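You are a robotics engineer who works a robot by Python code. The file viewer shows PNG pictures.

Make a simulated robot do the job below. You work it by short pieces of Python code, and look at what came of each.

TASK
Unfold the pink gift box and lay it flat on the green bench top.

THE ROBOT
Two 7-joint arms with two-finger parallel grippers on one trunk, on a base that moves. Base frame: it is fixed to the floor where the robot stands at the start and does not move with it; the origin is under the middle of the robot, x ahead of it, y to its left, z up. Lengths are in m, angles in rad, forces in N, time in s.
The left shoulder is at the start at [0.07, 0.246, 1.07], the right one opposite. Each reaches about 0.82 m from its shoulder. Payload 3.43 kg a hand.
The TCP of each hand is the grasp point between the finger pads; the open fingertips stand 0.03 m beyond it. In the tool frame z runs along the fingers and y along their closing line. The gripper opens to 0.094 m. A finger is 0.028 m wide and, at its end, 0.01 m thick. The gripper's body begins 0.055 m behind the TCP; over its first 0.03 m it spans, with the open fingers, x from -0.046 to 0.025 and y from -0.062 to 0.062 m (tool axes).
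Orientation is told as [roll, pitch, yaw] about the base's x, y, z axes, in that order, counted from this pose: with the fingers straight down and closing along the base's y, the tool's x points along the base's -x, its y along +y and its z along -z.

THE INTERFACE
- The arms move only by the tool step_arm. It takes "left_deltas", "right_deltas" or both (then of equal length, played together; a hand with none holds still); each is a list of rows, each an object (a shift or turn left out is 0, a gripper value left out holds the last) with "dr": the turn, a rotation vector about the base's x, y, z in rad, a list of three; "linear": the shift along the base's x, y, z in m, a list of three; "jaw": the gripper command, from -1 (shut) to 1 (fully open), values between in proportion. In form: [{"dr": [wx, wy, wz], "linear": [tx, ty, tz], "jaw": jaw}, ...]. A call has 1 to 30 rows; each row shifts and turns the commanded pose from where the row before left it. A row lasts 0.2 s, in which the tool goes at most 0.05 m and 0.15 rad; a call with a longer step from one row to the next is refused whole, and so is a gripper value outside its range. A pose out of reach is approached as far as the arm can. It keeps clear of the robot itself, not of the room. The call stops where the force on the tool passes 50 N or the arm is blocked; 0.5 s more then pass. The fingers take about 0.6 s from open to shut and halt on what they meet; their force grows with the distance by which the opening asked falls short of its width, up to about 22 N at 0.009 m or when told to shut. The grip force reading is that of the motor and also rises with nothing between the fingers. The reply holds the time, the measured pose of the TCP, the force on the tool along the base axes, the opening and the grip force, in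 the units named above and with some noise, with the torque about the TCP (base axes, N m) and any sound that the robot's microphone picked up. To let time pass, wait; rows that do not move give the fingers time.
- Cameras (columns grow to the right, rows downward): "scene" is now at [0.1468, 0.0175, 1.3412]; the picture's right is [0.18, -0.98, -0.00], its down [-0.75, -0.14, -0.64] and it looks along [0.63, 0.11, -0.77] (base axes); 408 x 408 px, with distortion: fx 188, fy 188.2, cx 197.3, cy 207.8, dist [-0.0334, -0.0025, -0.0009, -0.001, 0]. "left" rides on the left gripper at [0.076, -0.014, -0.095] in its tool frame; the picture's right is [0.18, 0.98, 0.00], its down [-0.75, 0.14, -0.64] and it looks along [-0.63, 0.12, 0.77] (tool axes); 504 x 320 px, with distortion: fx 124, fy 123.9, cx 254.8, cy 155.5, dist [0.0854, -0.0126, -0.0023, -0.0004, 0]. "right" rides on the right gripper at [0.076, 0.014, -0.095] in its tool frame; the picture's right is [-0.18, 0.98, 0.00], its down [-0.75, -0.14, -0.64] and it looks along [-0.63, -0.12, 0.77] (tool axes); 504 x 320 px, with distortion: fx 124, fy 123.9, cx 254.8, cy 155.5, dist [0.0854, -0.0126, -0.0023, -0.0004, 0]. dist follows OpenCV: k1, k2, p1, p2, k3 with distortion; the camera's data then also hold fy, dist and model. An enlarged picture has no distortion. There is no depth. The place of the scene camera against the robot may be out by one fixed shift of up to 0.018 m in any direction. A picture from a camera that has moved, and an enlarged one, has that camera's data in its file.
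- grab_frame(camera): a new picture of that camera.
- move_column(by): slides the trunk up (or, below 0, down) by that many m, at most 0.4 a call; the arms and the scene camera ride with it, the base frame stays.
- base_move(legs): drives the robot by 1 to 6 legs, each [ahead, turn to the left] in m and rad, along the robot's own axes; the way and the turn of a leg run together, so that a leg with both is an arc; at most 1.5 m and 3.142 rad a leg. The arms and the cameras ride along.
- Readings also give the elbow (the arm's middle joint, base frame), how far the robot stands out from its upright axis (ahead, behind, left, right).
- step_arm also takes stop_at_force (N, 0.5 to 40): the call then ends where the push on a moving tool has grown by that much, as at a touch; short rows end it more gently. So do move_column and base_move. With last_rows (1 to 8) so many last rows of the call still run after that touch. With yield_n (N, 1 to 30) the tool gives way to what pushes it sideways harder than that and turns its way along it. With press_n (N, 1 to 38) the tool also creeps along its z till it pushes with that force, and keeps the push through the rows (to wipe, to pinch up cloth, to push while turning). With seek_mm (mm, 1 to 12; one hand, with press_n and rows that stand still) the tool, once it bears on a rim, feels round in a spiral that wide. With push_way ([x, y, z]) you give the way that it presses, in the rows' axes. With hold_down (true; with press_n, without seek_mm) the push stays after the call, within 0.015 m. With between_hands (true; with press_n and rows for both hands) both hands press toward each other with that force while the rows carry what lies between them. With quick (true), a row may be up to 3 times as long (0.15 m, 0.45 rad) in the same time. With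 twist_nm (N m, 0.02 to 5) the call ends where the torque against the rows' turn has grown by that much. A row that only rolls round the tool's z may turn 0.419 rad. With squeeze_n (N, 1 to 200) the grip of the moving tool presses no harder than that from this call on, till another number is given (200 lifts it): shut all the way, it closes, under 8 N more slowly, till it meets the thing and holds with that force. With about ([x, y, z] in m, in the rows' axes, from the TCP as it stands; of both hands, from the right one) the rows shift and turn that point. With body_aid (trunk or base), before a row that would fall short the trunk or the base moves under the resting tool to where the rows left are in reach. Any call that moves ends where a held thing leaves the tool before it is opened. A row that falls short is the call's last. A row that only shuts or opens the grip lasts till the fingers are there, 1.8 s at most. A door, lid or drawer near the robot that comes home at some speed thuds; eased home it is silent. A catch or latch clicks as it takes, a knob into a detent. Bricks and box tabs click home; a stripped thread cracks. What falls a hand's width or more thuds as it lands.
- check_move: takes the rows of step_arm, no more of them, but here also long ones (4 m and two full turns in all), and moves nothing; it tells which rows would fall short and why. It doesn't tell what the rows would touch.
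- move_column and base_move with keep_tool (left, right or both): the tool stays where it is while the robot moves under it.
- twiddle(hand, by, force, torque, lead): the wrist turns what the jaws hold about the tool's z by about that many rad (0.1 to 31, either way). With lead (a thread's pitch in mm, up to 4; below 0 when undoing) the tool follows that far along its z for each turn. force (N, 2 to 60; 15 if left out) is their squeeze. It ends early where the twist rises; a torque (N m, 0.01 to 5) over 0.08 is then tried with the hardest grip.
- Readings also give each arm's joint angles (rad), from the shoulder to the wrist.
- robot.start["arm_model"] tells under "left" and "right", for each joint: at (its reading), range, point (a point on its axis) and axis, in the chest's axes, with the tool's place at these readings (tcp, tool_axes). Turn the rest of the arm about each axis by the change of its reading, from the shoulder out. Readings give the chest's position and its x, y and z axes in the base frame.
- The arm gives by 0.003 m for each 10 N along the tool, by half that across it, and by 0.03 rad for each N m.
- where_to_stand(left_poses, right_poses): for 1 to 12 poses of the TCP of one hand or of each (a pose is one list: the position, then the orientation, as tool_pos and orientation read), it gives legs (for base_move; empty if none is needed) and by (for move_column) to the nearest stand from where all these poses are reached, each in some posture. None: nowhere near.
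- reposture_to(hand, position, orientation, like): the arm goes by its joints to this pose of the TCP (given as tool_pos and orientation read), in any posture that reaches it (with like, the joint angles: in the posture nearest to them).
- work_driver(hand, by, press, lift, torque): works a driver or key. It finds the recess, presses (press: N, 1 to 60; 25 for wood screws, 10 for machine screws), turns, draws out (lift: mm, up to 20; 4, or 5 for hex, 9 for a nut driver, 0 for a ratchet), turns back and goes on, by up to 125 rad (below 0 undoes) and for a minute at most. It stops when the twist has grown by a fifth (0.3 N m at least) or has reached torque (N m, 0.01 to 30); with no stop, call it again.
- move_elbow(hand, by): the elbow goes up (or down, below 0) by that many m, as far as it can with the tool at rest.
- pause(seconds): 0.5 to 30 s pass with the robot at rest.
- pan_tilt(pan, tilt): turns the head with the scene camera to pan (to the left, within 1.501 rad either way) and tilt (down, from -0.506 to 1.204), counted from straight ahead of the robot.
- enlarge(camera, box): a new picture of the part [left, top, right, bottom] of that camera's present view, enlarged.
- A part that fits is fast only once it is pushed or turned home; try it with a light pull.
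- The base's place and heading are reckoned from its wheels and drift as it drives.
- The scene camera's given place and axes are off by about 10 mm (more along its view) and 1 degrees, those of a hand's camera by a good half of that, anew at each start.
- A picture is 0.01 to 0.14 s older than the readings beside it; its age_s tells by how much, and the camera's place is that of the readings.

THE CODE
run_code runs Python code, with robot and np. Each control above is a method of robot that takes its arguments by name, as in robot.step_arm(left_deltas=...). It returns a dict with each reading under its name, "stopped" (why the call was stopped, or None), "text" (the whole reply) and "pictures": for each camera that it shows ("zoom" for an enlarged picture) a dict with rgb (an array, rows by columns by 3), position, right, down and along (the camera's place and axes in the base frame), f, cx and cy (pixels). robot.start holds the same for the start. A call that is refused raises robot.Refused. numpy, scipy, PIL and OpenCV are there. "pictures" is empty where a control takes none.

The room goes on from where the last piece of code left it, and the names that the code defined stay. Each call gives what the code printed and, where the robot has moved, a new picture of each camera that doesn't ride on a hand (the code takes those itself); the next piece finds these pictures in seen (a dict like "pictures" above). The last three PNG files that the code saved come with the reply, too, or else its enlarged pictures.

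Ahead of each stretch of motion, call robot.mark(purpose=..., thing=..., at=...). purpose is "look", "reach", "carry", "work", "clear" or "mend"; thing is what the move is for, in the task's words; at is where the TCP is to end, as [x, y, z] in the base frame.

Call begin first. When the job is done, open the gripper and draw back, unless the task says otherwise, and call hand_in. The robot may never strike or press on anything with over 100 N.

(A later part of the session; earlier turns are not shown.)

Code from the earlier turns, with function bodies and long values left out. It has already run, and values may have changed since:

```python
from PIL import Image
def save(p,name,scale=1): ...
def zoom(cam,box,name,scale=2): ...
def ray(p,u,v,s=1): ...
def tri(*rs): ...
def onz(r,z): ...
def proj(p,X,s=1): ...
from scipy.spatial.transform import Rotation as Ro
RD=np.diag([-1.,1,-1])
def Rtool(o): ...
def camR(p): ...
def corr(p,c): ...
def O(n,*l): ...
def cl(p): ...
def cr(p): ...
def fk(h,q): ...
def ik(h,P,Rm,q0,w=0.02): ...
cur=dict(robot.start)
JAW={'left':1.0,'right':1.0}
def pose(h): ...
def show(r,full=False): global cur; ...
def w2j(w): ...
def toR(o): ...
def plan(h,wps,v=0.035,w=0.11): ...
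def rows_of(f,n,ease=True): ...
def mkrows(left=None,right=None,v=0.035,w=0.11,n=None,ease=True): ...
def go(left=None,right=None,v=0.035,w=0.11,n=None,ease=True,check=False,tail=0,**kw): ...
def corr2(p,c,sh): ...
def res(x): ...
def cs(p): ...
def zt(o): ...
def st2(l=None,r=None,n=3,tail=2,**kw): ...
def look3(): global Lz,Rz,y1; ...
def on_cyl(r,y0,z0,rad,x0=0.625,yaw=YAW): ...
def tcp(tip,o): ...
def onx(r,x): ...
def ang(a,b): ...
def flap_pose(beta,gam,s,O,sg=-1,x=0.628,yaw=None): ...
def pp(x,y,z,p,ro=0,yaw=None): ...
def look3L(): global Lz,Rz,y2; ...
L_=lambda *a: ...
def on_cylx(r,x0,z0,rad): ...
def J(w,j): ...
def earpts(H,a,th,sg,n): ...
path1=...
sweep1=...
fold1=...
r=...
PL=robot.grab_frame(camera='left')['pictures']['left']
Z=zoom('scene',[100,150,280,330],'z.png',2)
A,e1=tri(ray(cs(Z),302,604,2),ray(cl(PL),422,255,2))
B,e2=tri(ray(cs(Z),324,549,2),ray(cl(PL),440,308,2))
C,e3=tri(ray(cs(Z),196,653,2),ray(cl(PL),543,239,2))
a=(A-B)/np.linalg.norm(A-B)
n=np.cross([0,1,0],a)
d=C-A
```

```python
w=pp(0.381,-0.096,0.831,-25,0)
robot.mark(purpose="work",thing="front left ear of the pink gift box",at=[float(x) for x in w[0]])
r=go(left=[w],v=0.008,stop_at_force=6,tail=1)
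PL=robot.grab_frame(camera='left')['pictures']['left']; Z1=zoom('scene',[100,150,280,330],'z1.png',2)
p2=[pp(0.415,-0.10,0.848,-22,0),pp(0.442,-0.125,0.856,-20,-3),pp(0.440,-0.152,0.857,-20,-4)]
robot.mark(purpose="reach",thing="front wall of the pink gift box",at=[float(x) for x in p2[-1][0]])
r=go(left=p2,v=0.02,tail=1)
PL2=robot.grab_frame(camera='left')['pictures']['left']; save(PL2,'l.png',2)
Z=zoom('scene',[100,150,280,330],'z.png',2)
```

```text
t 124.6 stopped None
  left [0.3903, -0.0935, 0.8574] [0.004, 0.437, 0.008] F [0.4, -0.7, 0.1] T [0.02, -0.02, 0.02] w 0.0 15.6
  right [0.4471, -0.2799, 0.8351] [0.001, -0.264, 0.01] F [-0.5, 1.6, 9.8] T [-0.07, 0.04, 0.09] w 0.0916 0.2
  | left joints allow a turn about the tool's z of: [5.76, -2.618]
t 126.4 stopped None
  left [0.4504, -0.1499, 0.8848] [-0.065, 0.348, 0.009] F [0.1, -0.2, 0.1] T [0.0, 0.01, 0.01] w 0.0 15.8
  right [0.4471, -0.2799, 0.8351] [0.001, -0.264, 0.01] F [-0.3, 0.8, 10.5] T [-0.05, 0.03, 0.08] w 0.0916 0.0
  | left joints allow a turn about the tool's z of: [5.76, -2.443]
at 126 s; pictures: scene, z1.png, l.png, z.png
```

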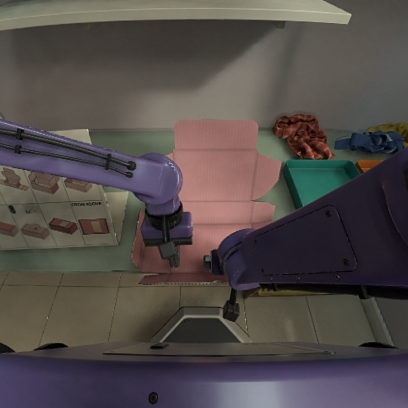

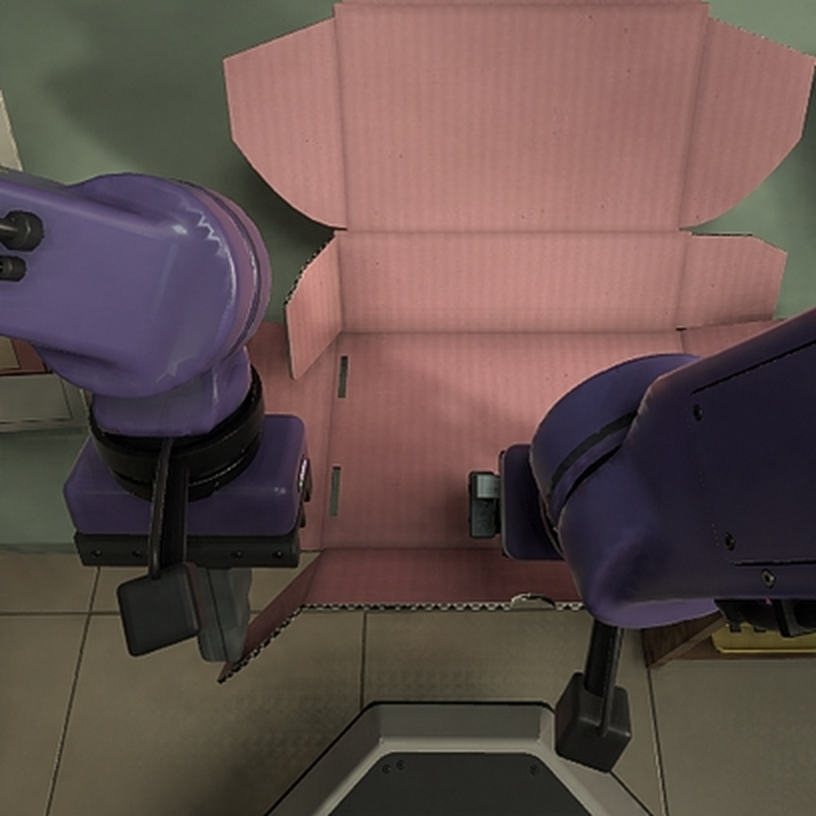

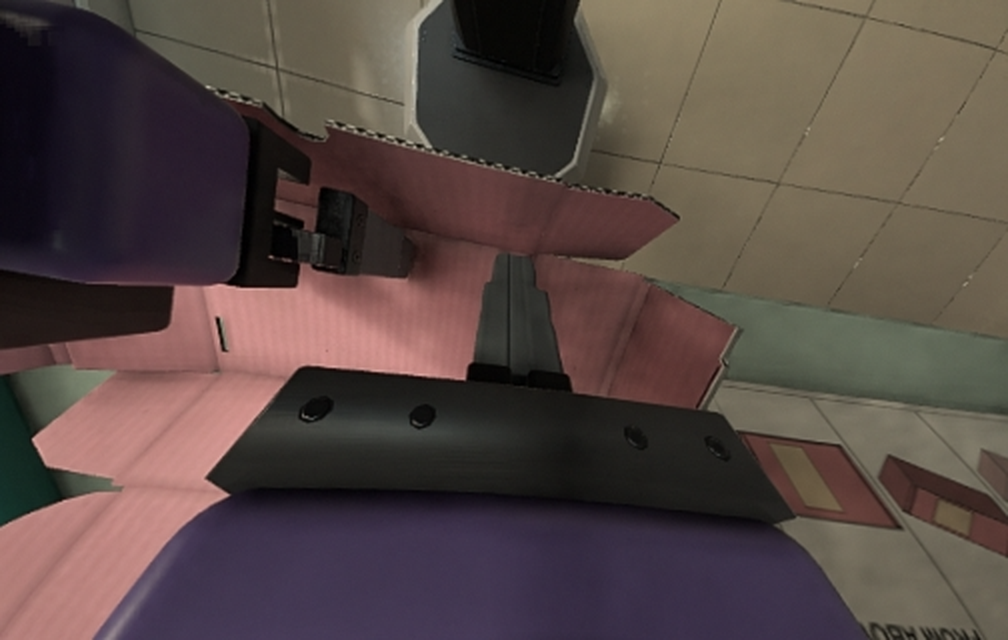

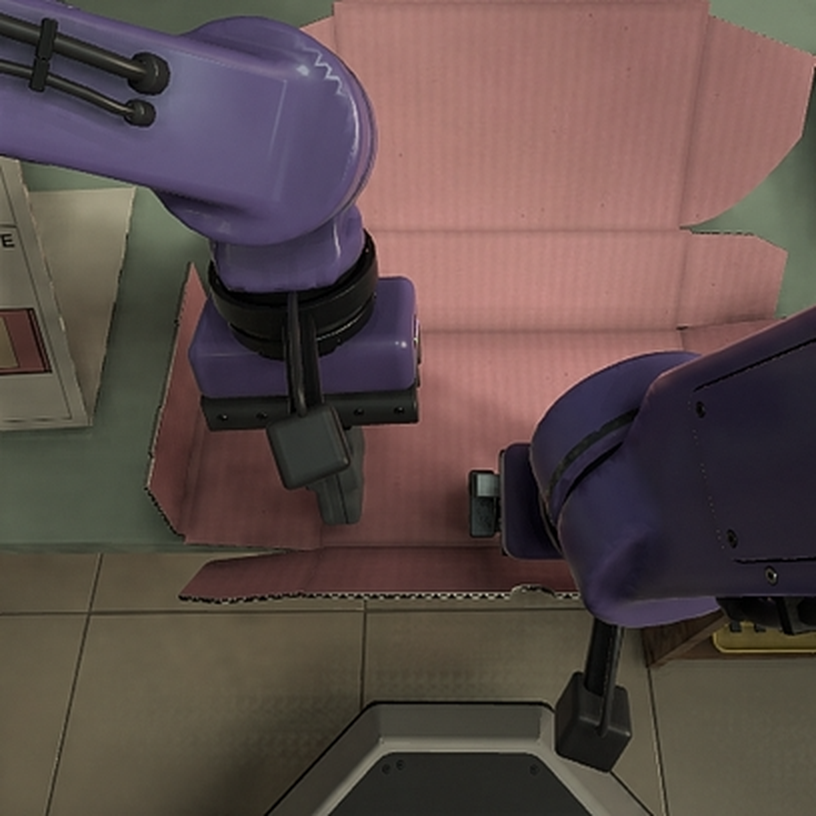

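```python
fold1=[pp(0.416,-0.152,0.844,-22,-4),pp(0.3885,-0.152,0.821,-23,-4),pp(0.381,-0.152,0.805,-23,-4),pp(0.3865,-0.152,0.781,-22,-4)]
go(left=fold1,check=True)
robot.mark(purpose="work",thing="front wall of the pink gift box",at=[float(x) for x in fold1[-1][0]])
r=go(left=fold1,v=0.012,stop_at_force=6,tail=1)
PL=robot.grab_frame(camera='left')['pictures']['left']; save(PL,'l.png',2)
PR=robot.grab_frame(camera='right')['pictures']['right']; save(PR,'r.png',2)
Z=zoom('scene',[100,150,280,330],'z.png',2)
```

```text
every row is in reach
t 131.1 stopped None
  left [0.397, -0.1496, 0.812] [-0.073, 0.39, 0.006] F [-1.9, 0.3, 1.1] T [0.02, 0.04, 0.02] w 0.0 15.8
  right [0.4446, -0.2801, 0.8362] [0.004, -0.261, 0.011] F [-0.2, 1.1, 10.4] T [0.01, 0.1, 0.13] w 0.0916 0.1
  | left joints allow a turn about the tool's z of: [5.76, -2.618]
at 131 s; pictures: scene, l.png, r.png, z.png
```

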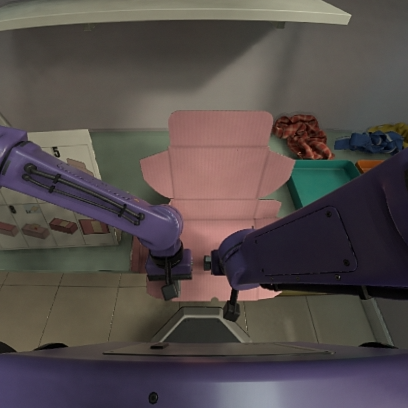

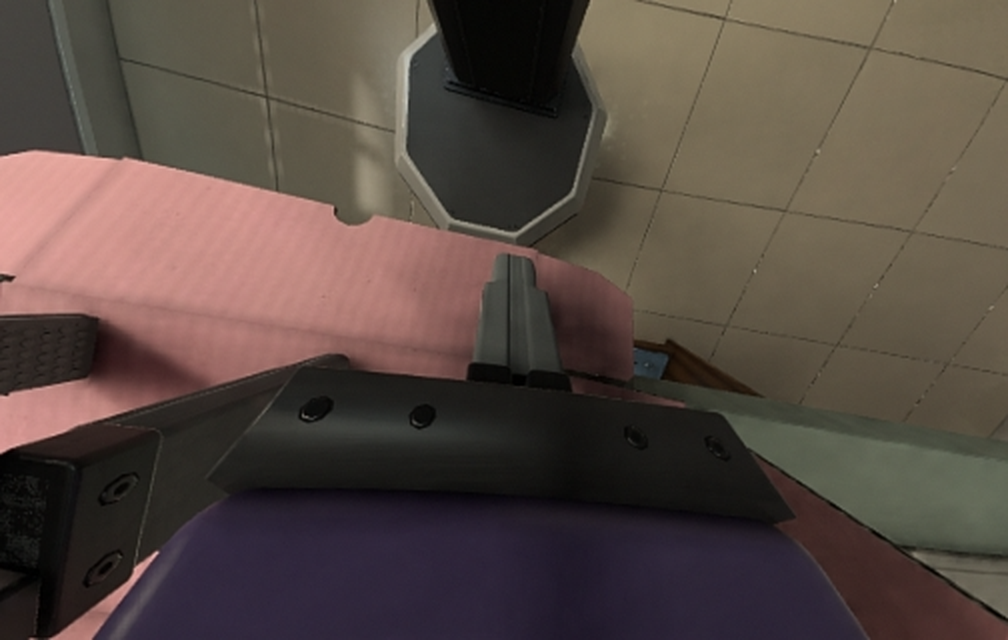

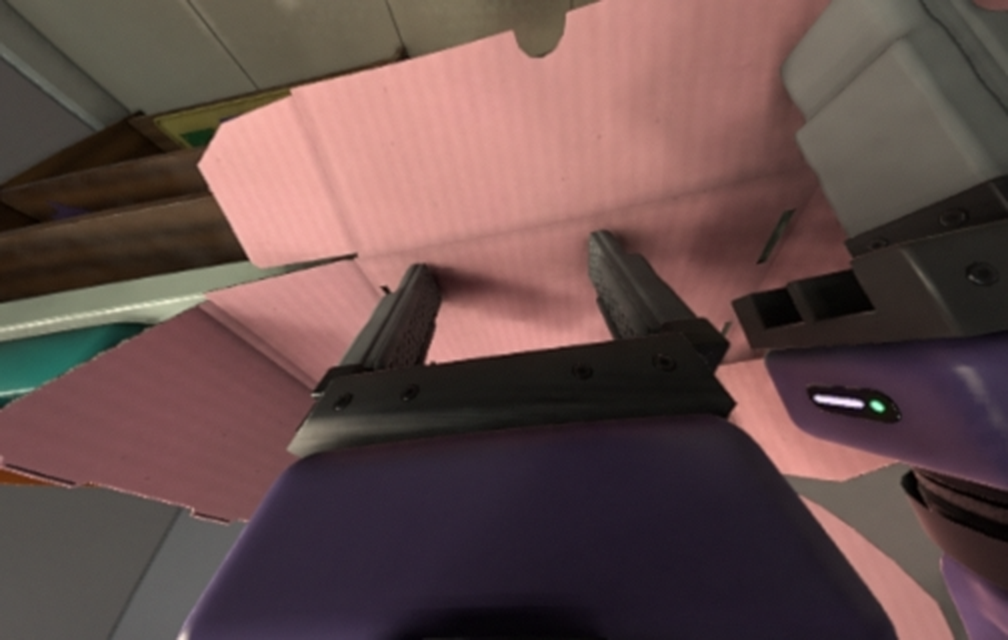

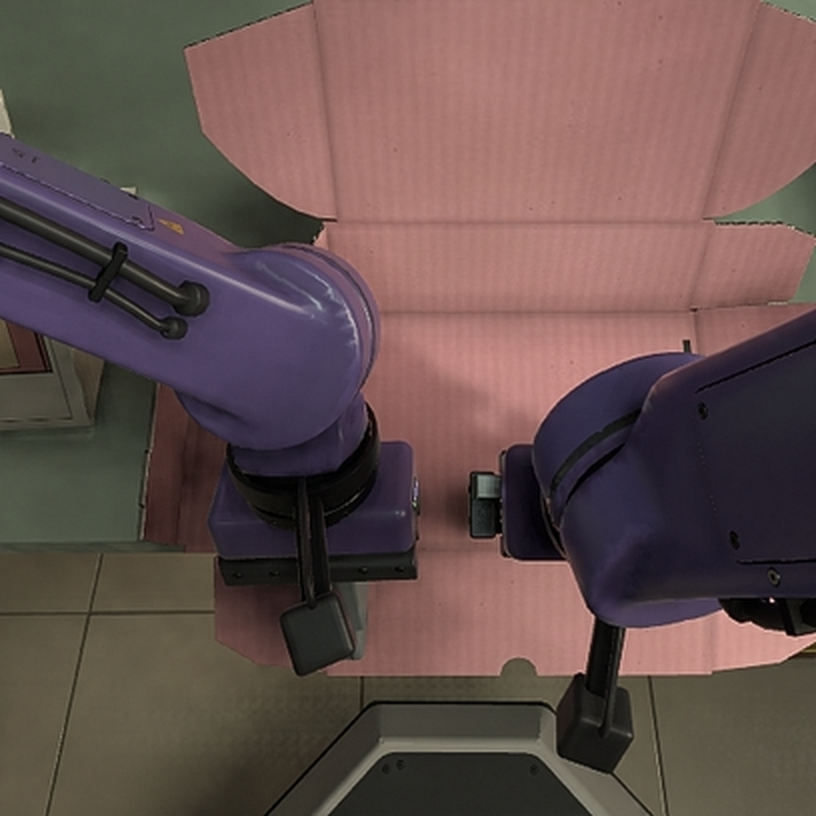

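```python
Wc,e=tri(ray(cs(Z),711,675,2),ray(cr(PR),290,90,2),ray(cl(PL),124,158,2)); print('wall edge right',Wc,e)
Fc,e=tri(ray(cr(PR),355,256,2),ray(cl(PL),12,278,2)); print('crease right',Fc,e)
N,e=tri(ray(cs(Z),517,658,2),ray(cr(PR),541,57,2),ray(cl(PL),352,224,2)); print('notch',N,e)
for t in (0,5,10,15,20,25):
    X=np.array([[0.431+0.143*np.cos(np.radians(t)),-0.367,0.801+0.143*np.sin(np.radians(t))]])
    print(t,proj(cs(Z),X,2).round())
```

```text
wall edge right [ 0.3725 -0.3628  0.756 ] [0.0013, 0.0016, 0.0006]
crease right [ 0.431  -0.3647  0.7989] [0.0008, 0.0008]
notch [ 0.3794 -0.2503  0.7569] [0.0019, 0.0022, 0.001]
0 [[686. 334.]]
5 [[691. 325.]]
10 [[696. 318.]]
15 [[702. 313.]]
20 [[708. 308.]]
25 [[714. 306.]]
at 131 s; pictures: none, as the robot has not moved
```

```python
f2=[pp(0.3875,-0.151,0.770,-17,-4),pp(0.392,-0.151,0.760,-13,-4)]
go(left=f2,check=True)
robot.mark(purpose="work",thing="front wall of the pink gift box",at=[float(x) for x in f2[-1][0]])
r=go(left=f2,v=0.008,stop_at_force=6,tail=1)
PL=robot.grab_frame(camera='left')['pictures']['left']; save(PL,'l.png',2)
PR=robot.grab_frame(camera='right')['pictures']['right']; save(PR,'r.png',2)
Z=zoom('scene',[100,150,280,330],'z.png',2)
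```

```text
every row is in reach
t 132.5 stopped None
  left [0.3982, -0.1482, 0.7886] [-0.073, 0.229, 0.013] F [-2.6, -0.2, 1.6] T [0.01, 0.08, -0.01] w 0.0 16.1
  right [0.4445, -0.2801, 0.8362] [0.004, -0.263, 0.011] F [-1.5, 0.0, 11.9] T [0.05, 0.05, 0.08] w 0.0916 0.1
  | left joints allow a turn about the tool's z of: [5.236, -2.618]
at 132 s; pictures: scene, l.png, r.png, z.png
```

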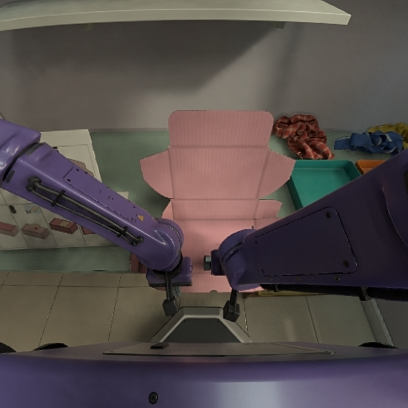

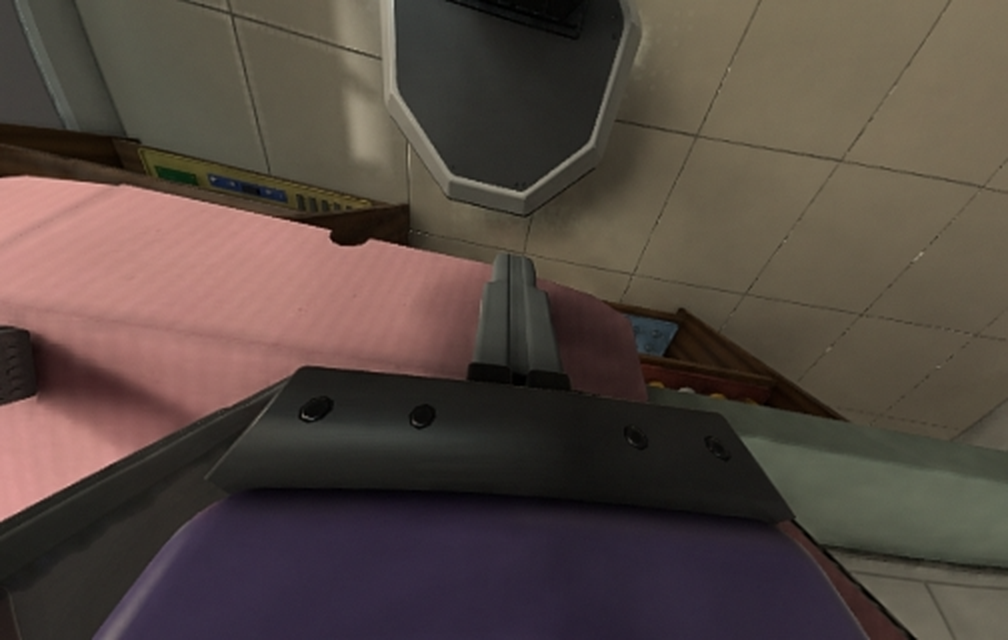

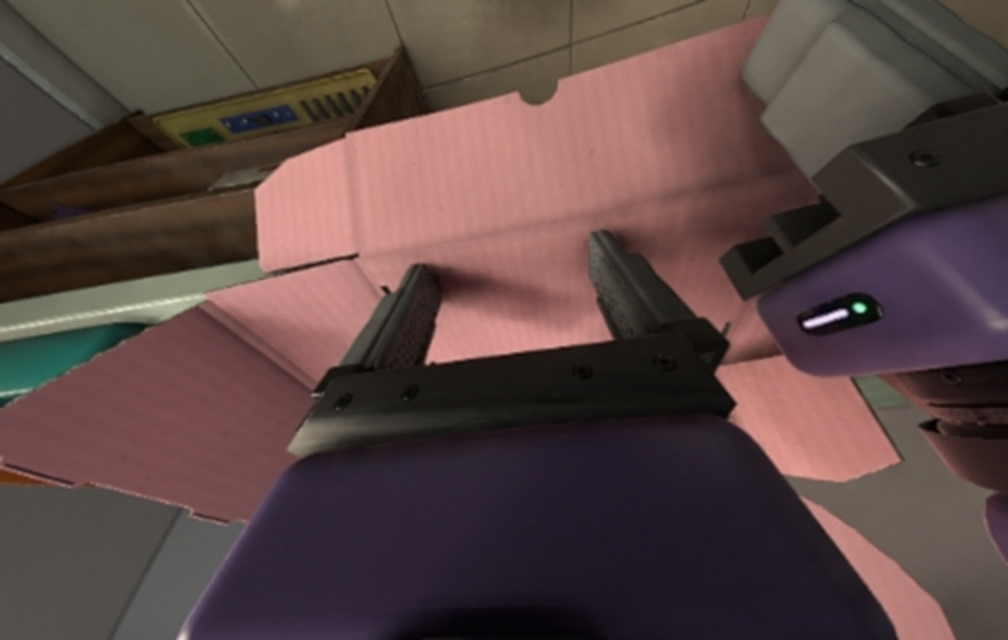

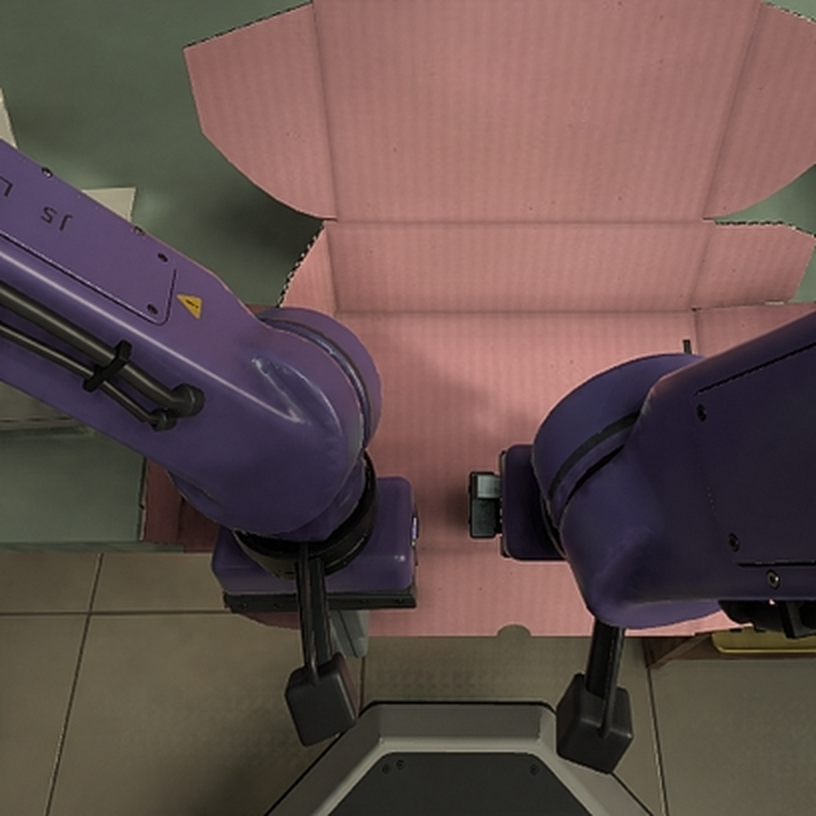

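```python
p3=[pp(0.386,-0.148,0.775,-16,-4),pp(0.385,-0.148,0.81,-19,-4),pp(0.42,-0.149,0.845,-17,-4)]
go(left=p3,check=True)
robot.mark(purpose="reach",thing="back left ear of the pink gift box",at=[0.538,-0.15,0.868])
r=go(left=p3,v=0.014)
PL=robot.grab_frame(camera='left')['pictures']['left']; save(PL,'l.png',2)
PR=robot.grab_frame(camera='right')['pictures']['right']; save(PR,'r.png',2)
Z=zoom('scene',[100,150,280,330],'z.png',2)
```

```text
every row is in reach
t 134.5 stopped None
  left [0.4302, -0.1475, 0.8707] [-0.069, 0.296, 0.014] F [-0.1, 0.6, 1.2] T [0.0, 0.03, -0.02] w 0.0 16.3
  right [0.4467, -0.2788, 0.8351] [0.0, -0.261, 0.008] F [-1.0, 0.8, 10.3] T [-0.04, 0.08, 0.04] w 0.0916 0.1
  | left joints allow a turn about the tool's z of: [5.76, -2.618]
at 134 s; pictures: scene, l.png, r.png, z.png
```

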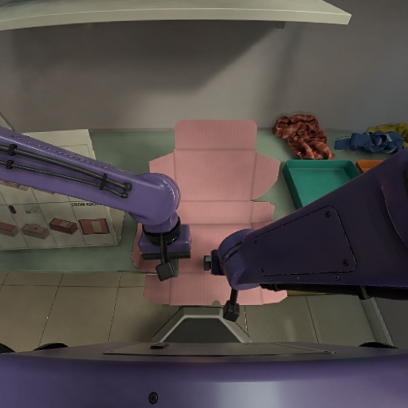

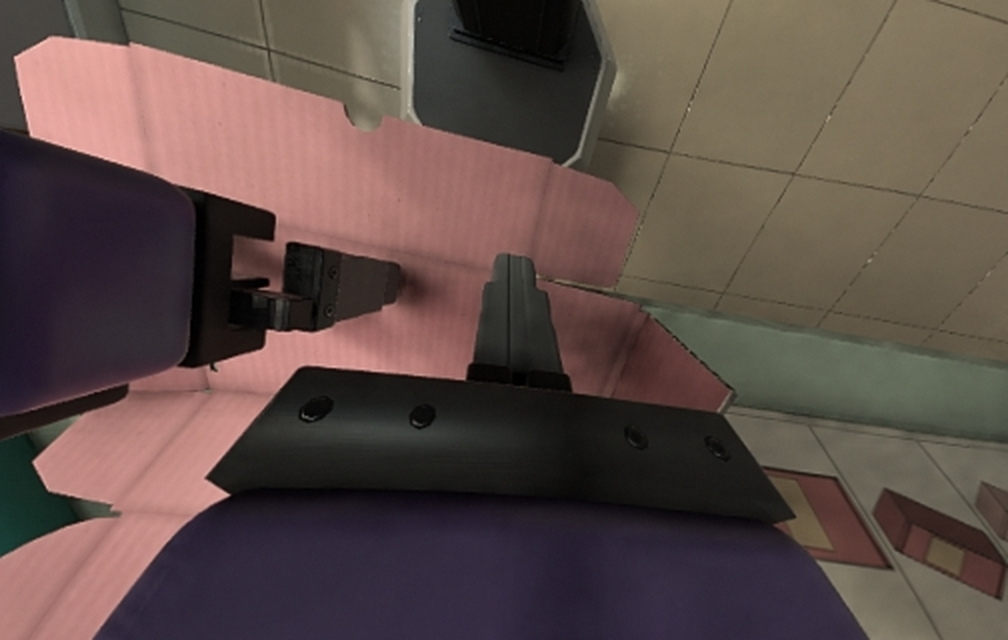

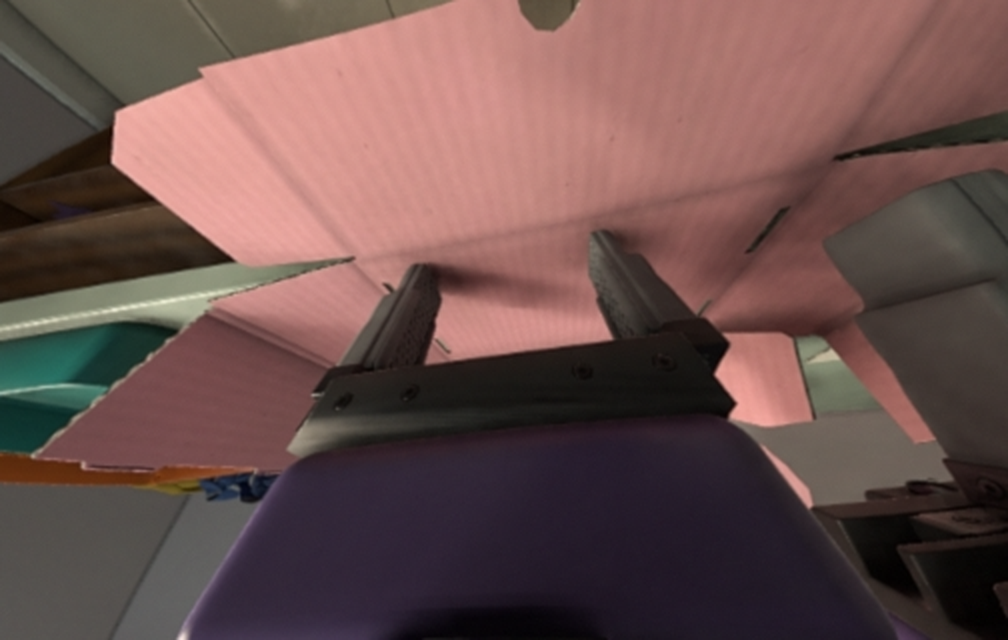

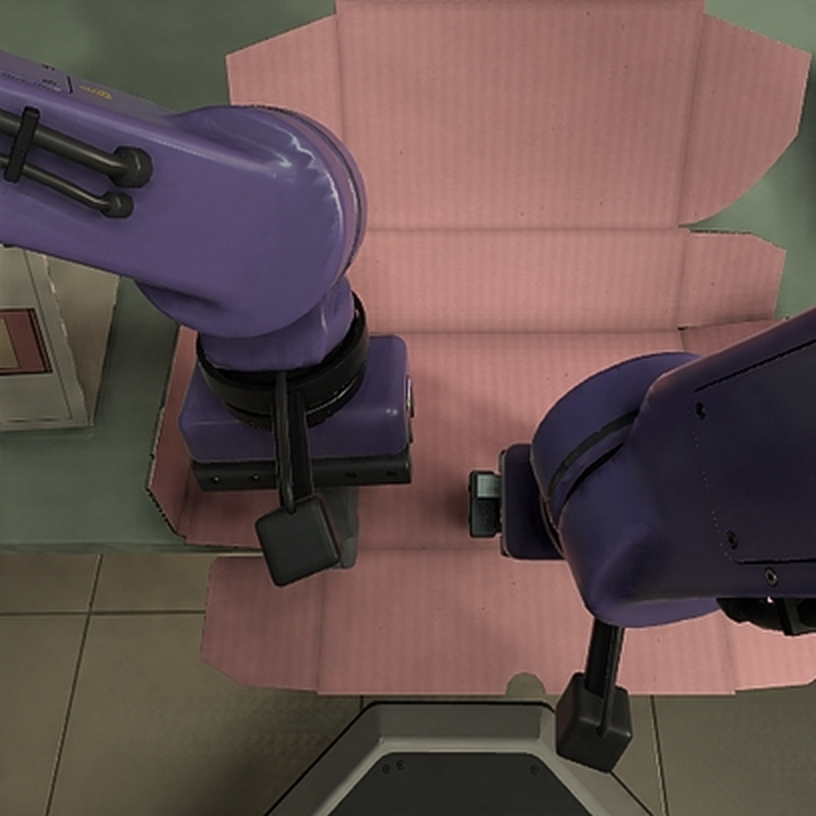

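```python
Wc,e=tri(ray(cs(Z),735,693,2),ray(cr(PR),201,68,2),ray(cl(PL),130,43,2)); print('wall edge right',Wc,e)
Wl,e=tri(ray(cs(Z),318,693,2),ray(cl(PL),552,159,2)); print('wall edge left',Wl,e)
El,e=tri(ray(cs(Z),201,655,2),ray(cl(PL),640,215,2)); print('left ear tip',El,e)
Er,e=tri(ray(cr(PR),112,162,2),ray(cl(PL),14,55,2)); print('right ear tip',Er,e)
Fl,e=tri(ray(cr(PR),835,159,2),ray(cl(PL),534,277,2)); print('crease left',Fl,e)
```

```text
wall edge right [ 0.3582 -0.3634  0.7917] [0.0005, 0.0006, 0.0003]
wall edge left [ 0.3555 -0.1376  0.794 ] [0.0003, 0.0003]
left ear tip [ 0.3742 -0.0692  0.7878] [0.0, 0.0]
right ear tip [ 0.3766 -0.4286  0.7891] [0.0007, 0.0007]
crease left [ 0.4298 -0.1308  0.7962] [0.0008, 0.0008]
at 134 s; pictures: none, as the robot has not moved
```

```python
p4=[pp(0.48,-0.151,0.848,-9,-3),pp(0.535,-0.152,0.832,0,-2)]
sweep2=[pp(0.543,-0.125,0.831,3,-1),pp(0.556,-0.10,0.83,9,0),pp(0.578,-0.087,0.829,17,0),pp(0.597,-0.088,0.829,24,0),pp(0.610,-0.094,0.829,28,0)]
go(left=p4+sweep2,check=True)
robot.mark(purpose="reach",thing="back left ear of the pink gift box",at=[float(x) for x in p4[-1][0]])
r=go(left=p4,v=0.025)
if not r['stopped']:
    robot.mark(purpose="work",thing="back left ear of the pink gift box",at=[float(x) for x in sweep2[-1][0]])
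    r=go(left=sweep2,v=0.012,stop_at_force=6,tail=1)
PL=robot.grab_frame(camera='left')['pictures']['left']; save(PL,'l.png',2)
PR=robot.grab_frame(camera='right')['pictures']['right']; save(PR,'r.png',2)
Z=zoom('scene',[100,110,300,310],'z.png',2)
```

```text
every row is in reach
t 136.0 stopped None
  left [0.536, -0.1504, 0.8629] [-0.03, -0.002, 0.01] F [0.0, -0.5, -0.4] T [0.01, -0.01, 0.06] w 0.0 16.0
  right [0.4467, -0.2788, 0.8351] [0.0, -0.261, 0.008] F [0.1, 1.1, 11.0] T [-0.05, 0.08, 0.09] w 0.0916 0.0
  | left joints allow a turn about the tool's z of: [5.585, -2.443]
t 140.5 stopped None
  left [0.5925, -0.0933, 0.8556] [-0.002, -0.491, 0.007] F [-0.8, 2.0, 1.2] T [0.0, 0.04, 0.01] w 0.0 16.0
  right [0.4472, -0.2789, 0.8351] [0.003, -0.263, 0.005] F [0.7, -0.2, 10.5] T [-0.05, 0.05, -0.13] w 0.0915 0.0
  | left joints allow a turn about the tool's z of: [5.76, -0.873]
at 141 s; pictures: scene, l.png, r.png, z.png
```

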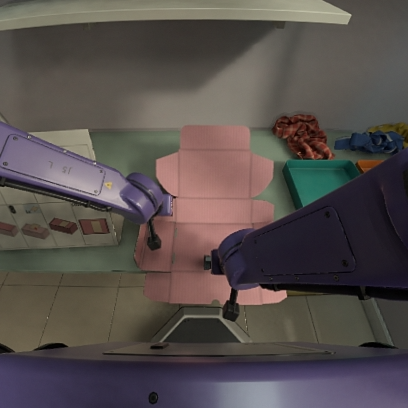

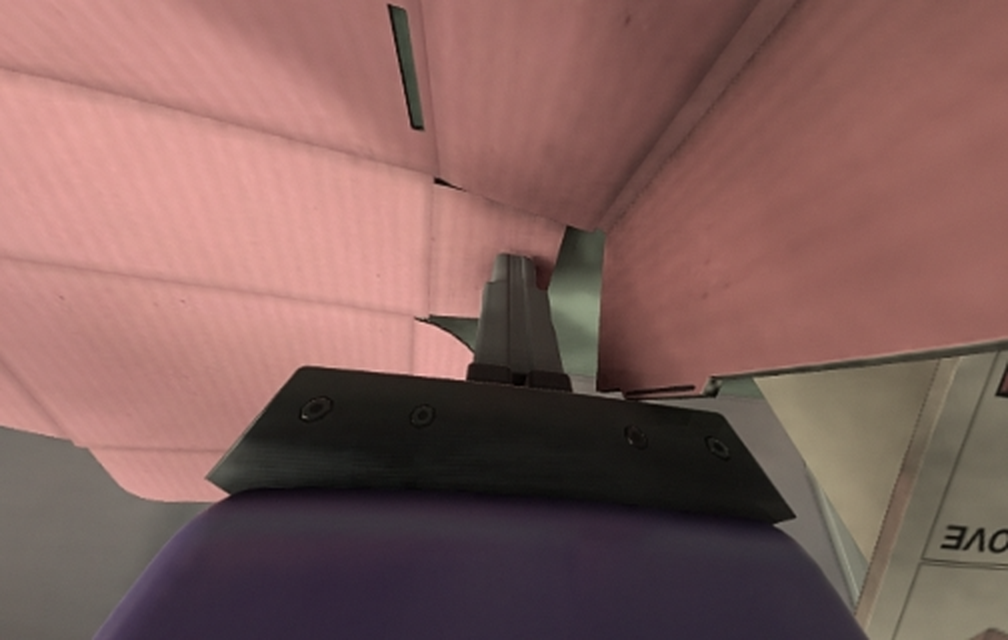

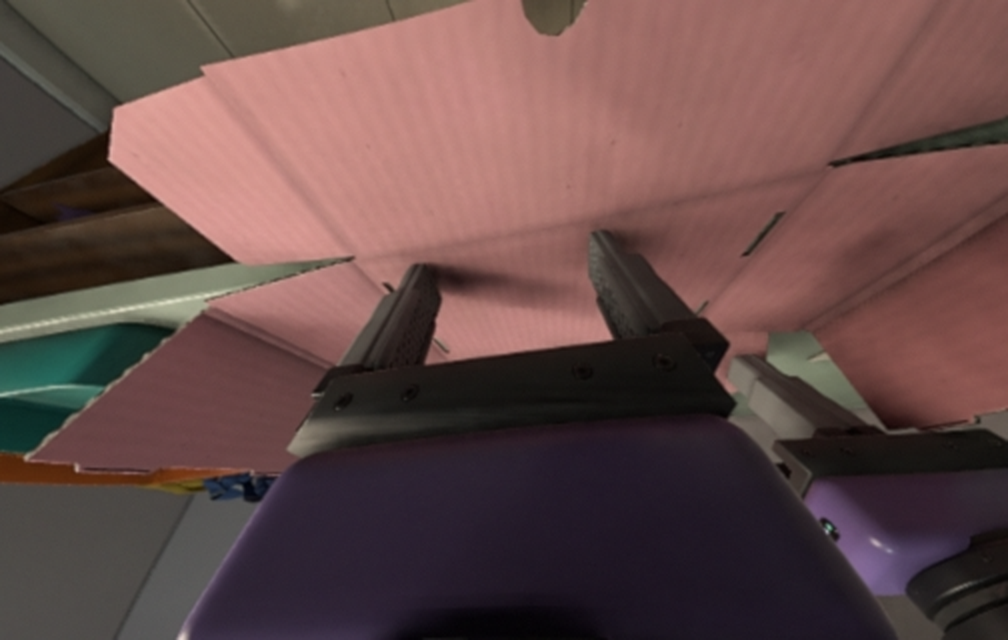

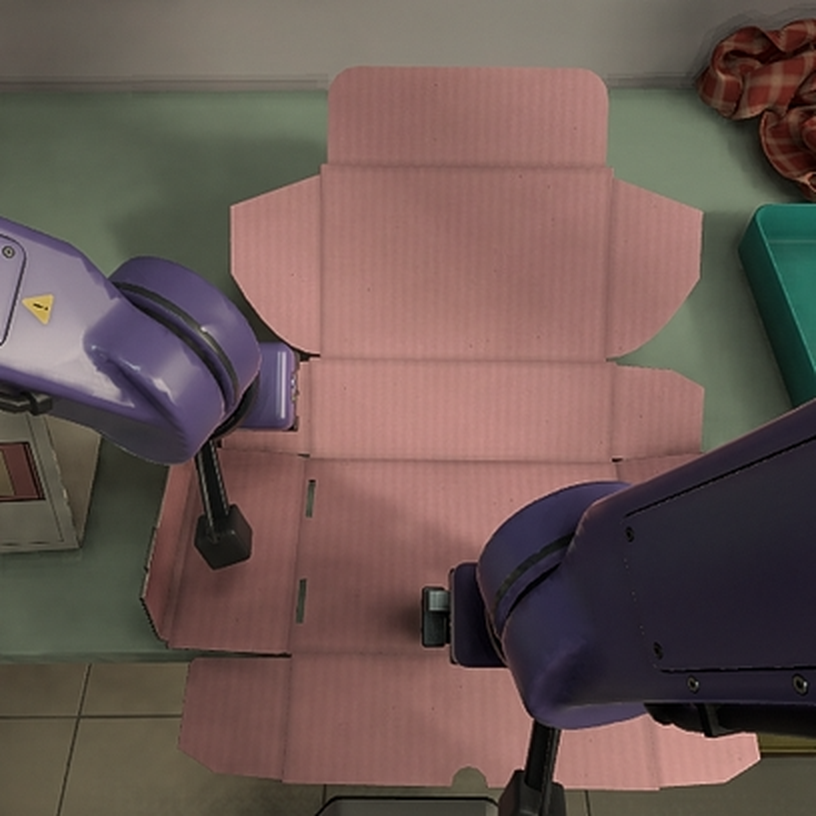

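```python
A,e1=tri(ray(cs(Z),311,362,2),ray(cl(PL),428,318,2)); B,e2=tri(ray(cs(Z),309,457,2),ray(cl(PL),434,179,2))
print(A,e1,B,e2)
T1,e=tri(ray(cs(Z),328,164,2),ray(cl(PL),88,447,2)); print('(wrong pair?)',T1,e)
T1,e=tri(ray(cs(Z),608,167,2),ray(cl(PL),88,447,2)); print('tuck crease right',T1,e)
a=(A-B)/np.linalg.norm(A-B); print('lean',np.degrees(np.arctan2(a[0],a[2])))
import PIL.ImageDraw as D
im=Image.fromarray(np.asarray(PL['rgb']).astype('uint8')).resize((1008*2,640*2),Image.LANCZOS); dr=D.Draw(im)
n=np.cross(a,[0,1,0]); print(n)
for th,c in ((0,'red'),(-15,'yellow'),(-30,'cyan'),(-45,'blue')):
    q=earpts(B,a,th,1,n); uv=proj(cl(PL),q,4); dr.line([tuple(x) for x in uv],fill=c,width=1)
im.crop((750,250,1350,850)).save('o.png')
```

```text
[ 0.6295 -0.1369  0.8524] [0.0009, 0.0009] [ 0.5756 -0.1356  0.8058] [0.0003, 0.0003]
(wrong pair?) [ 0.643  -0.1944  0.9584] [0.0598, 0.0598]
tuck crease right [ 0.7424 -0.351   0.9386] [0.0003, 0.0003]
lean 49.15448673561527
[-0.6539  0.      0.7563]
at 141 s; pictures: o.png
```

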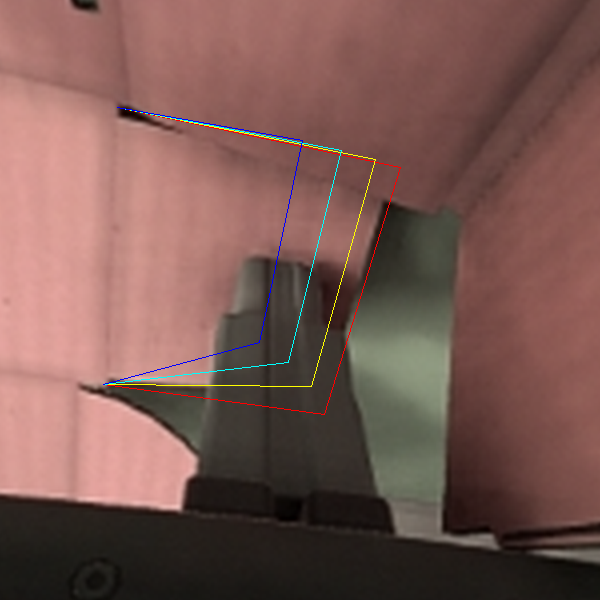

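```python
c=cr(PR)
print('hinge front',onx(ray(c,353,258,2),0.4335), onz(ray(c,353,258,2),0.802))
print('spine1',onx(ray(c,208,301,2),0.4345),'spine2',onx(ray(c,203,314,2),0.436))
print('inner top front',onx(ray(c,27,460,2),0.437))
print('tab',onx(ray(c,77,470,2),0.46))
Zr=zoom('right',[0,110,200,260],'zr.png',2)
print(cur['right_joint angles'],cur['left_joint angles'])
```

```text
hinge front [ 0.4335 -0.3689  0.7972] [ 0.4298 -0.3647  0.802 ]
spine1 [ 0.4345 -0.4465  0.8136] spine2 [ 0.436  -0.446   0.8213]
inner top front [ 0.437  -0.4777  0.8857]
tab [ 0.46   -0.4941  0.8863]
[2.923, -0.267, 0.817, 2.494, -0.89, -0.253, 1.848] [2.445, 0.44, 0.609, 2.33, -1.651, -0.892, 2.08]
at 141 s; pictures: zr.png
```

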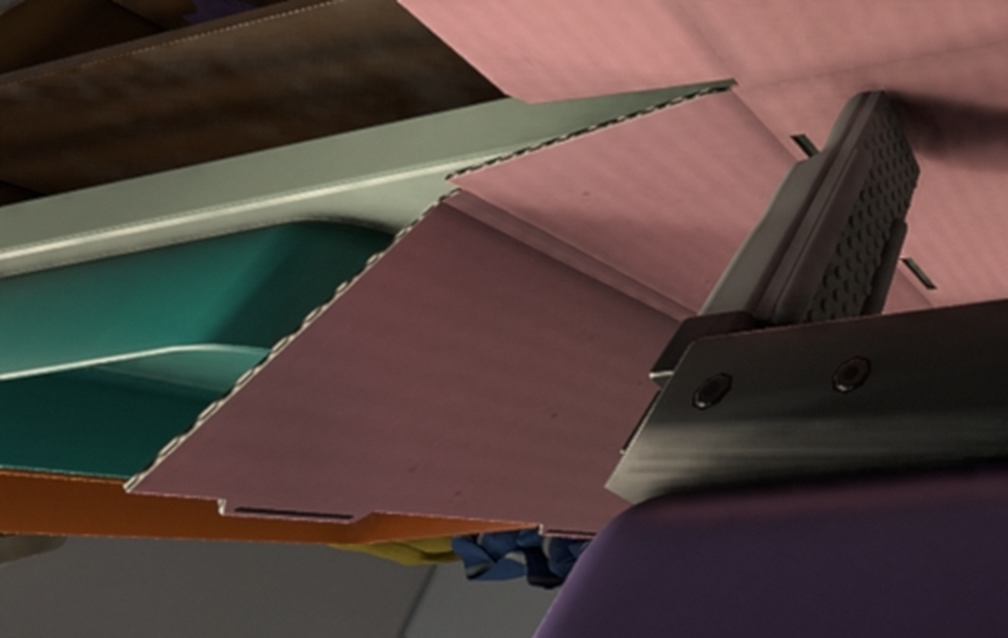

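```python
def run(left=None,right=None,tail=0,**kw):
    """left/right: ready row lists; padded to equal length"""
    a={}
    N=max(len(x) for x in (left,right) if x)+tail
    for h,x in (('left',left),('right',right)):
        if x: a[h+'_deltas']=list(x)+[{} for _ in range(N-len(x))]
    if kw.pop('check',False):
        print(robot.check_move(**{k:v[:30] for k,v in a.items()})['text']); return
    for i in range(0,N,30):
        r=robot.step_arm(**{k:x[i:i+30] for k,x in a.items()},**kw)
        for k,x in a.items():
            js=[q['jaw'] for q in x[i:i+30] if 'jaw' in q]
            if js: JAW[k.split('_')[0]]=js[-1]
        show(r)
        if r['stopped']: break
    return r
OR=(-0.3655,0.8005)
pa,oa=flap_pose(12,65,0.097,OR,-1,x=0.525)
print(pa,oa,pa+0.03*zt(oa))
lw=[pp(0.583,-0.090,0.857,26,0),pp(0.542,-0.088,0.888,22,0)]
rw=[J(pp(0.462,-0.285,0.85,12,3),0.7),J(pp(0.49,-0.37,0.912,6,13),0.0),(pa,oa,-0.15)]
L=mkrows(left=lw,v=0.018)['left_deltas']; Rr=[{},{}]+mkrows(right=rw,v=0.028)['right_deltas']
print(len(L),len(Rr)); run(L,Rr,check=True)
```

```text
[ 0.5251 -0.4971  0.9353] [np.float64(0.43633231299858233), 0, 0.01] [ 0.525  -0.4844  0.9081]
5 13
right hand would fall short: row 6, 7, 8, 9, 10, 11 (row 6: joint 4 at its end (1 is at the shoulder); short by 0.032 m and 0.052 rad; another posture of the arm reaches the last pose; with body_aid the robot looks for a place from which the rows are in reach)
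at 141 s; pictures: scene
```

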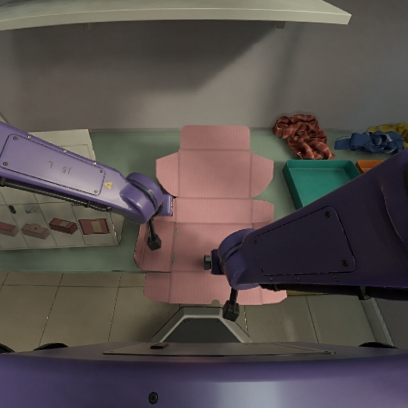

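```python
CH=np.array(cur['chest position']); CA=np.array(cur['chest axes'])
def toch(P,R): return CA@(np.array(P)-CH), CA@toR(R)
for q4 in (2.3,2.4,2.45,2.5):
    q=np.array(cur['right_joint angles']); q[3]=q4; p,R,pts=fk('right',q); print(q4,np.linalg.norm(pts[5]-pts[1]))
SHO={'right':CH+CA.T@np.array([0.0699,-0.2462,0]),'left':CH+CA.T@np.array([0.0699,0.2462,0])}
def wd(h,P,R): return np.linalg.norm(np.array(P)-0.19*toR(R)[:,2]-SHO[h])
def Rx(a): return Ro.from_rotvec([np.radians(a),0,0]).as_matrix()
def Ry(a): return Ro.from_rotvec([0,np.radians(a),0]).as_matrix()
def Rz(a): return Ro.from_rotvec([0,0,np.radians(a)]).as_matrix()
def fp(beta,gam,s,sg,x,inp=0,tilt=0,O=None,yaw=0.0):
    """tool pose pinching an inner wall; tip centre at s from the spine; inp>0 leans the hand away from the robot; tilt about bench edge"""
    O=O or (OR if sg<0 else OL)
    b,g=np.radians([beta,gam]); m=(b+g)/2
    y=O[0]+sg*(0.0742*np.cos(b)+0.0068*np.cos(m)+s*np.cos(g)); z=O[1]+0.0742*np.sin(b)+0.0068*np.sin(m)+s*np.sin(g)
    R=Rz(yaw)@Rx(-sg*(90-gam))@Ry(inp)@RD
    P=np.array([x,y,z])-0.03*R[:,2]
    E=np.array([0.436,0,0.7995]); T=Ry(-tilt)
    return E+T@(P-E),T@R
OL=(-0.1335,0.8005)
for inp in (0,10,20):
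    print(inp,[round(wd('right',*fp(b,g,s,-1,0.535,inp,t)),3) for b,g,s,t in ((12,65,0.097,0),(12,65,0.03,0),(12,65,0.03,20),(50,45,0.03,0),(92,22,0.03,0))])
for inp in (0,-10,-20):
    print('L',inp,[round(wd('left',*fp(b,g,s,1,0.47,inp,t)),3) for b,g,s,t in ((7,62,0.097,0),(7,62,0.03,0),(50,45,0.03,0),(92,22,0.03,0))])
```

```text
2.3 0.3117056820947832
2.4 0.28445027835937764
2.45 0.2705823549523318
2.5 0.2565702225858486
0 [np.float64(0.325), np.float64(0.315), np.float64(0.228), np.float64(0.33), np.float64(0.343)]
10 [np.float64(0.361), np.float64(0.352), np.float64(0.263), np.float64(0.365), np.float64(0.377)]
20 [np.float64(0.394), np.float64(0.388), np.float64(0.298), np.float64(0.398), np.float64(0.409)]
L 0 [np.float64(0.257), np.float64(0.251), np.float64(0.258), np.float64(0.273)]
L -10 [np.float64(0.22), np.float64(0.214), np.float64(0.221), np.float64(0.239)]
L -20 [np.float64(0.183), np.float64(0.179), np.float64(0.186), np.float64(0.207)]
at 141 s; pictures: none, as the robot has not moved
```

```python
pa,Ra=fp(12,65,0.099,-1,0.53,15)
rw=[J(pp(0.467,-0.285,0.85,4,3),0.7),J(pp(0.50,-0.37,0.912,-9,13),0.0),(pa,Ra,-0.15)]
L=mkrows(left=lw,v=0.018)['left_deltas']; Rr=[{},{}]+mkrows(right=rw,v=0.028)['right_deltas']
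ck=robot.check_move(left_deltas=L+[{}]*(len(Rr)-len(L)),right_deltas=Rr)['text']; print(ck)
if ck.startswith('every'):
    robot.mark(purpose="reach",thing="right side flap of the pink gift box",at=[float(x) for x in pa])
    r=run(L,Rr)
    PL=robot.grab_frame(camera='left')['pictures']['left']; save(PL,'l.png',2)
    PR=robot.grab_frame(camera='right')['pictures']['right']; save(PR,'r.png',2)
    Z=zoom('scene',[100,110,300,310],'z.png',2)
```

```text
every row is in reach
t 143.8 stopped None
  left [0.5341, -0.0896, 0.9145] [0.004, -0.386, 0.009] F [0.3, 0.5, -0.1] T [0.01, 0.01, -0.01] w 0.0 16.0
  right [0.5367, -0.4982, 0.9327] [0.446, 0.235, 0.112] F [-0.6, -0.7, 0.1] T [-0.02, 0.01, -0.04] w 0.04 0.0
  | left joints allow a turn about the tool's z of: [5.061, -1.396]
  | right joints allow a turn about the tool's z of: [3.316, -4.189]
at 144 s; pictures: scene, l.png, r.png, z.png
```

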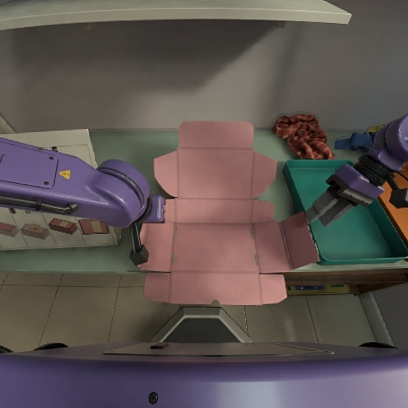

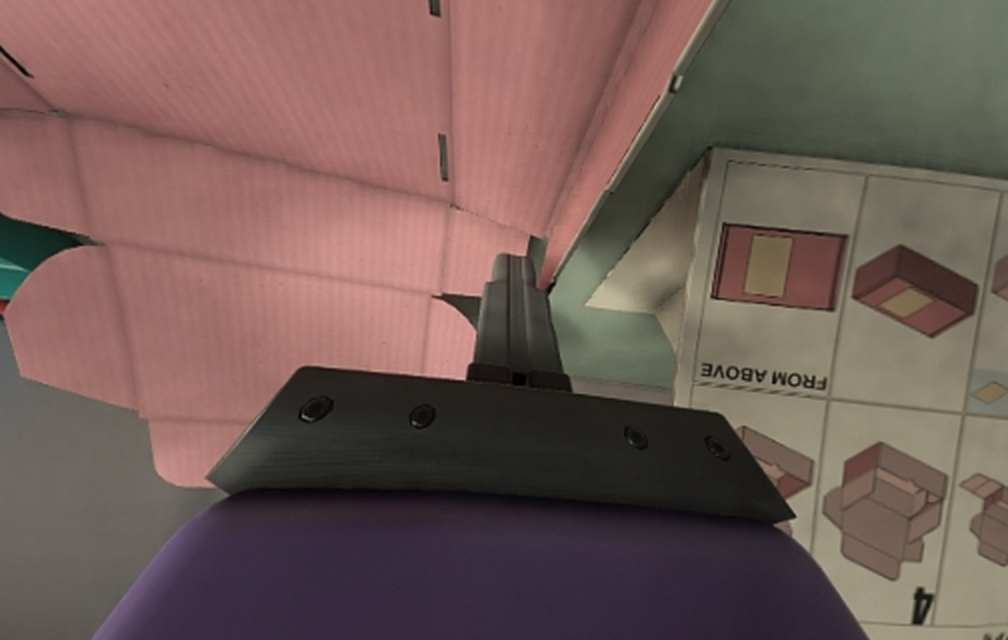

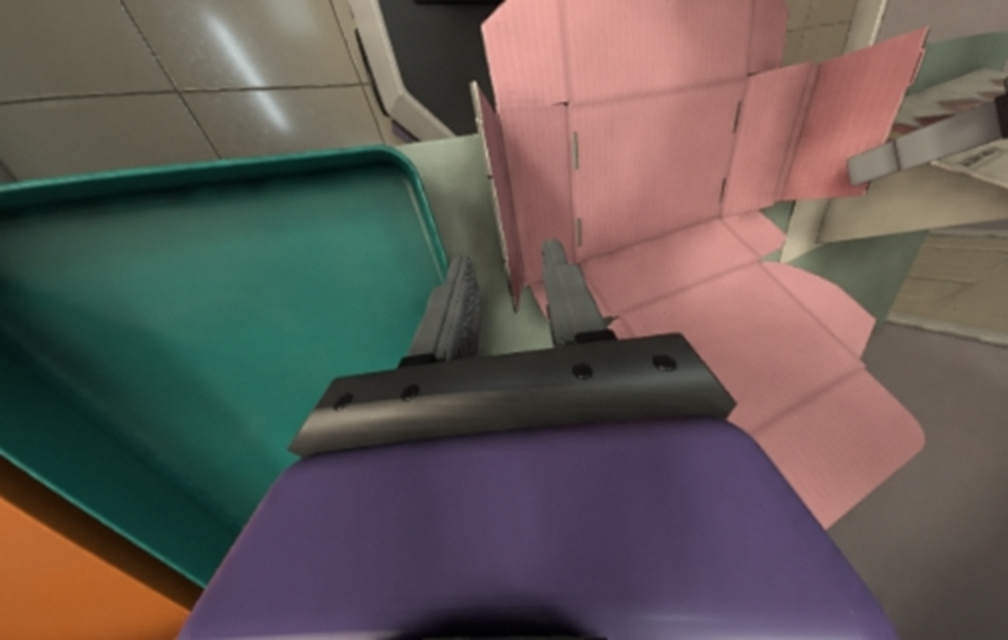

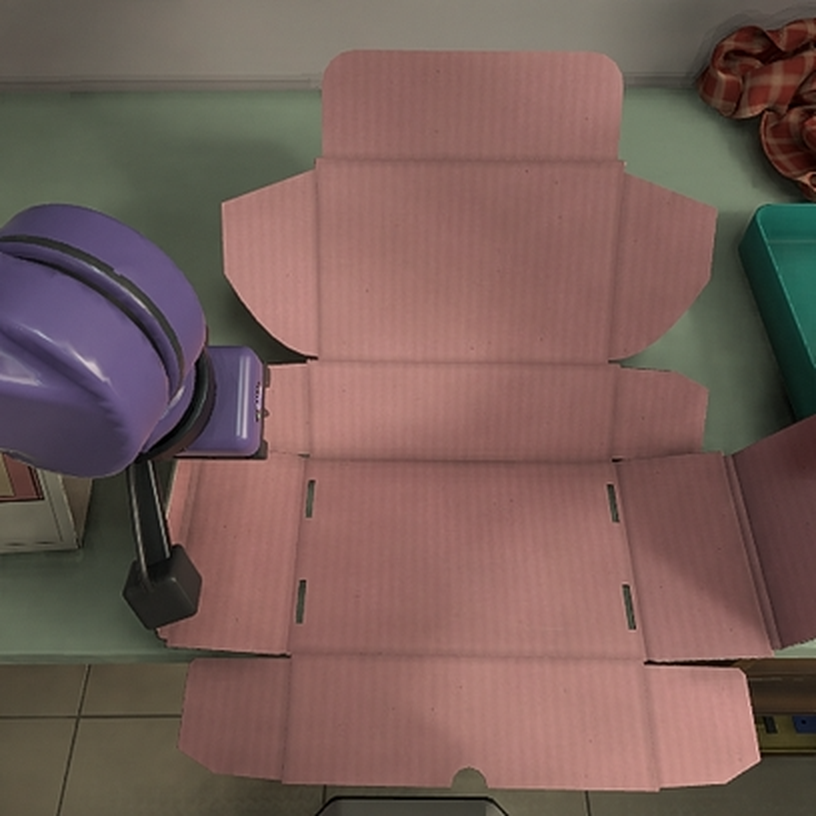

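```python
Z2=zoom('scene',[240,190,350,300],'z2.png',2)
Zr=zoom('right',[330,80,430,160],'zr.png',2)
Zl=zoom('left',[200,80,300,160],'zl.png',2)
for nm,a_,b_ in (('hinge FR',(645,661),(567,104)),('hinge FL',(291,656),(745,75)),('hinge BL',(309,457),(724,218)),('wall top L',(310,361),(758,262)),('tuck L',(317,160),(864,364))):
    print(nm,*tri(ray(cs(Z),*a_,2),ray(cr(PR),*b_,2)))
```

```text
hinge FR [ 0.4314 -0.3647  0.7973] [0.0012, 0.0012]
hinge FL [ 0.4317 -0.1348  0.7957] [0.0014, 0.0014]
hinge BL [ 0.5774 -0.1357  0.8044] [0.0009, 0.0009]
wall top L [ 0.6312 -0.1371  0.8519] [0.0005, 0.0005]
tuck L [ 0.7225 -0.1451  0.9576] [0.0009, 0.0009]
at 144 s; pictures: z2.png, zr.png, zl.png
```

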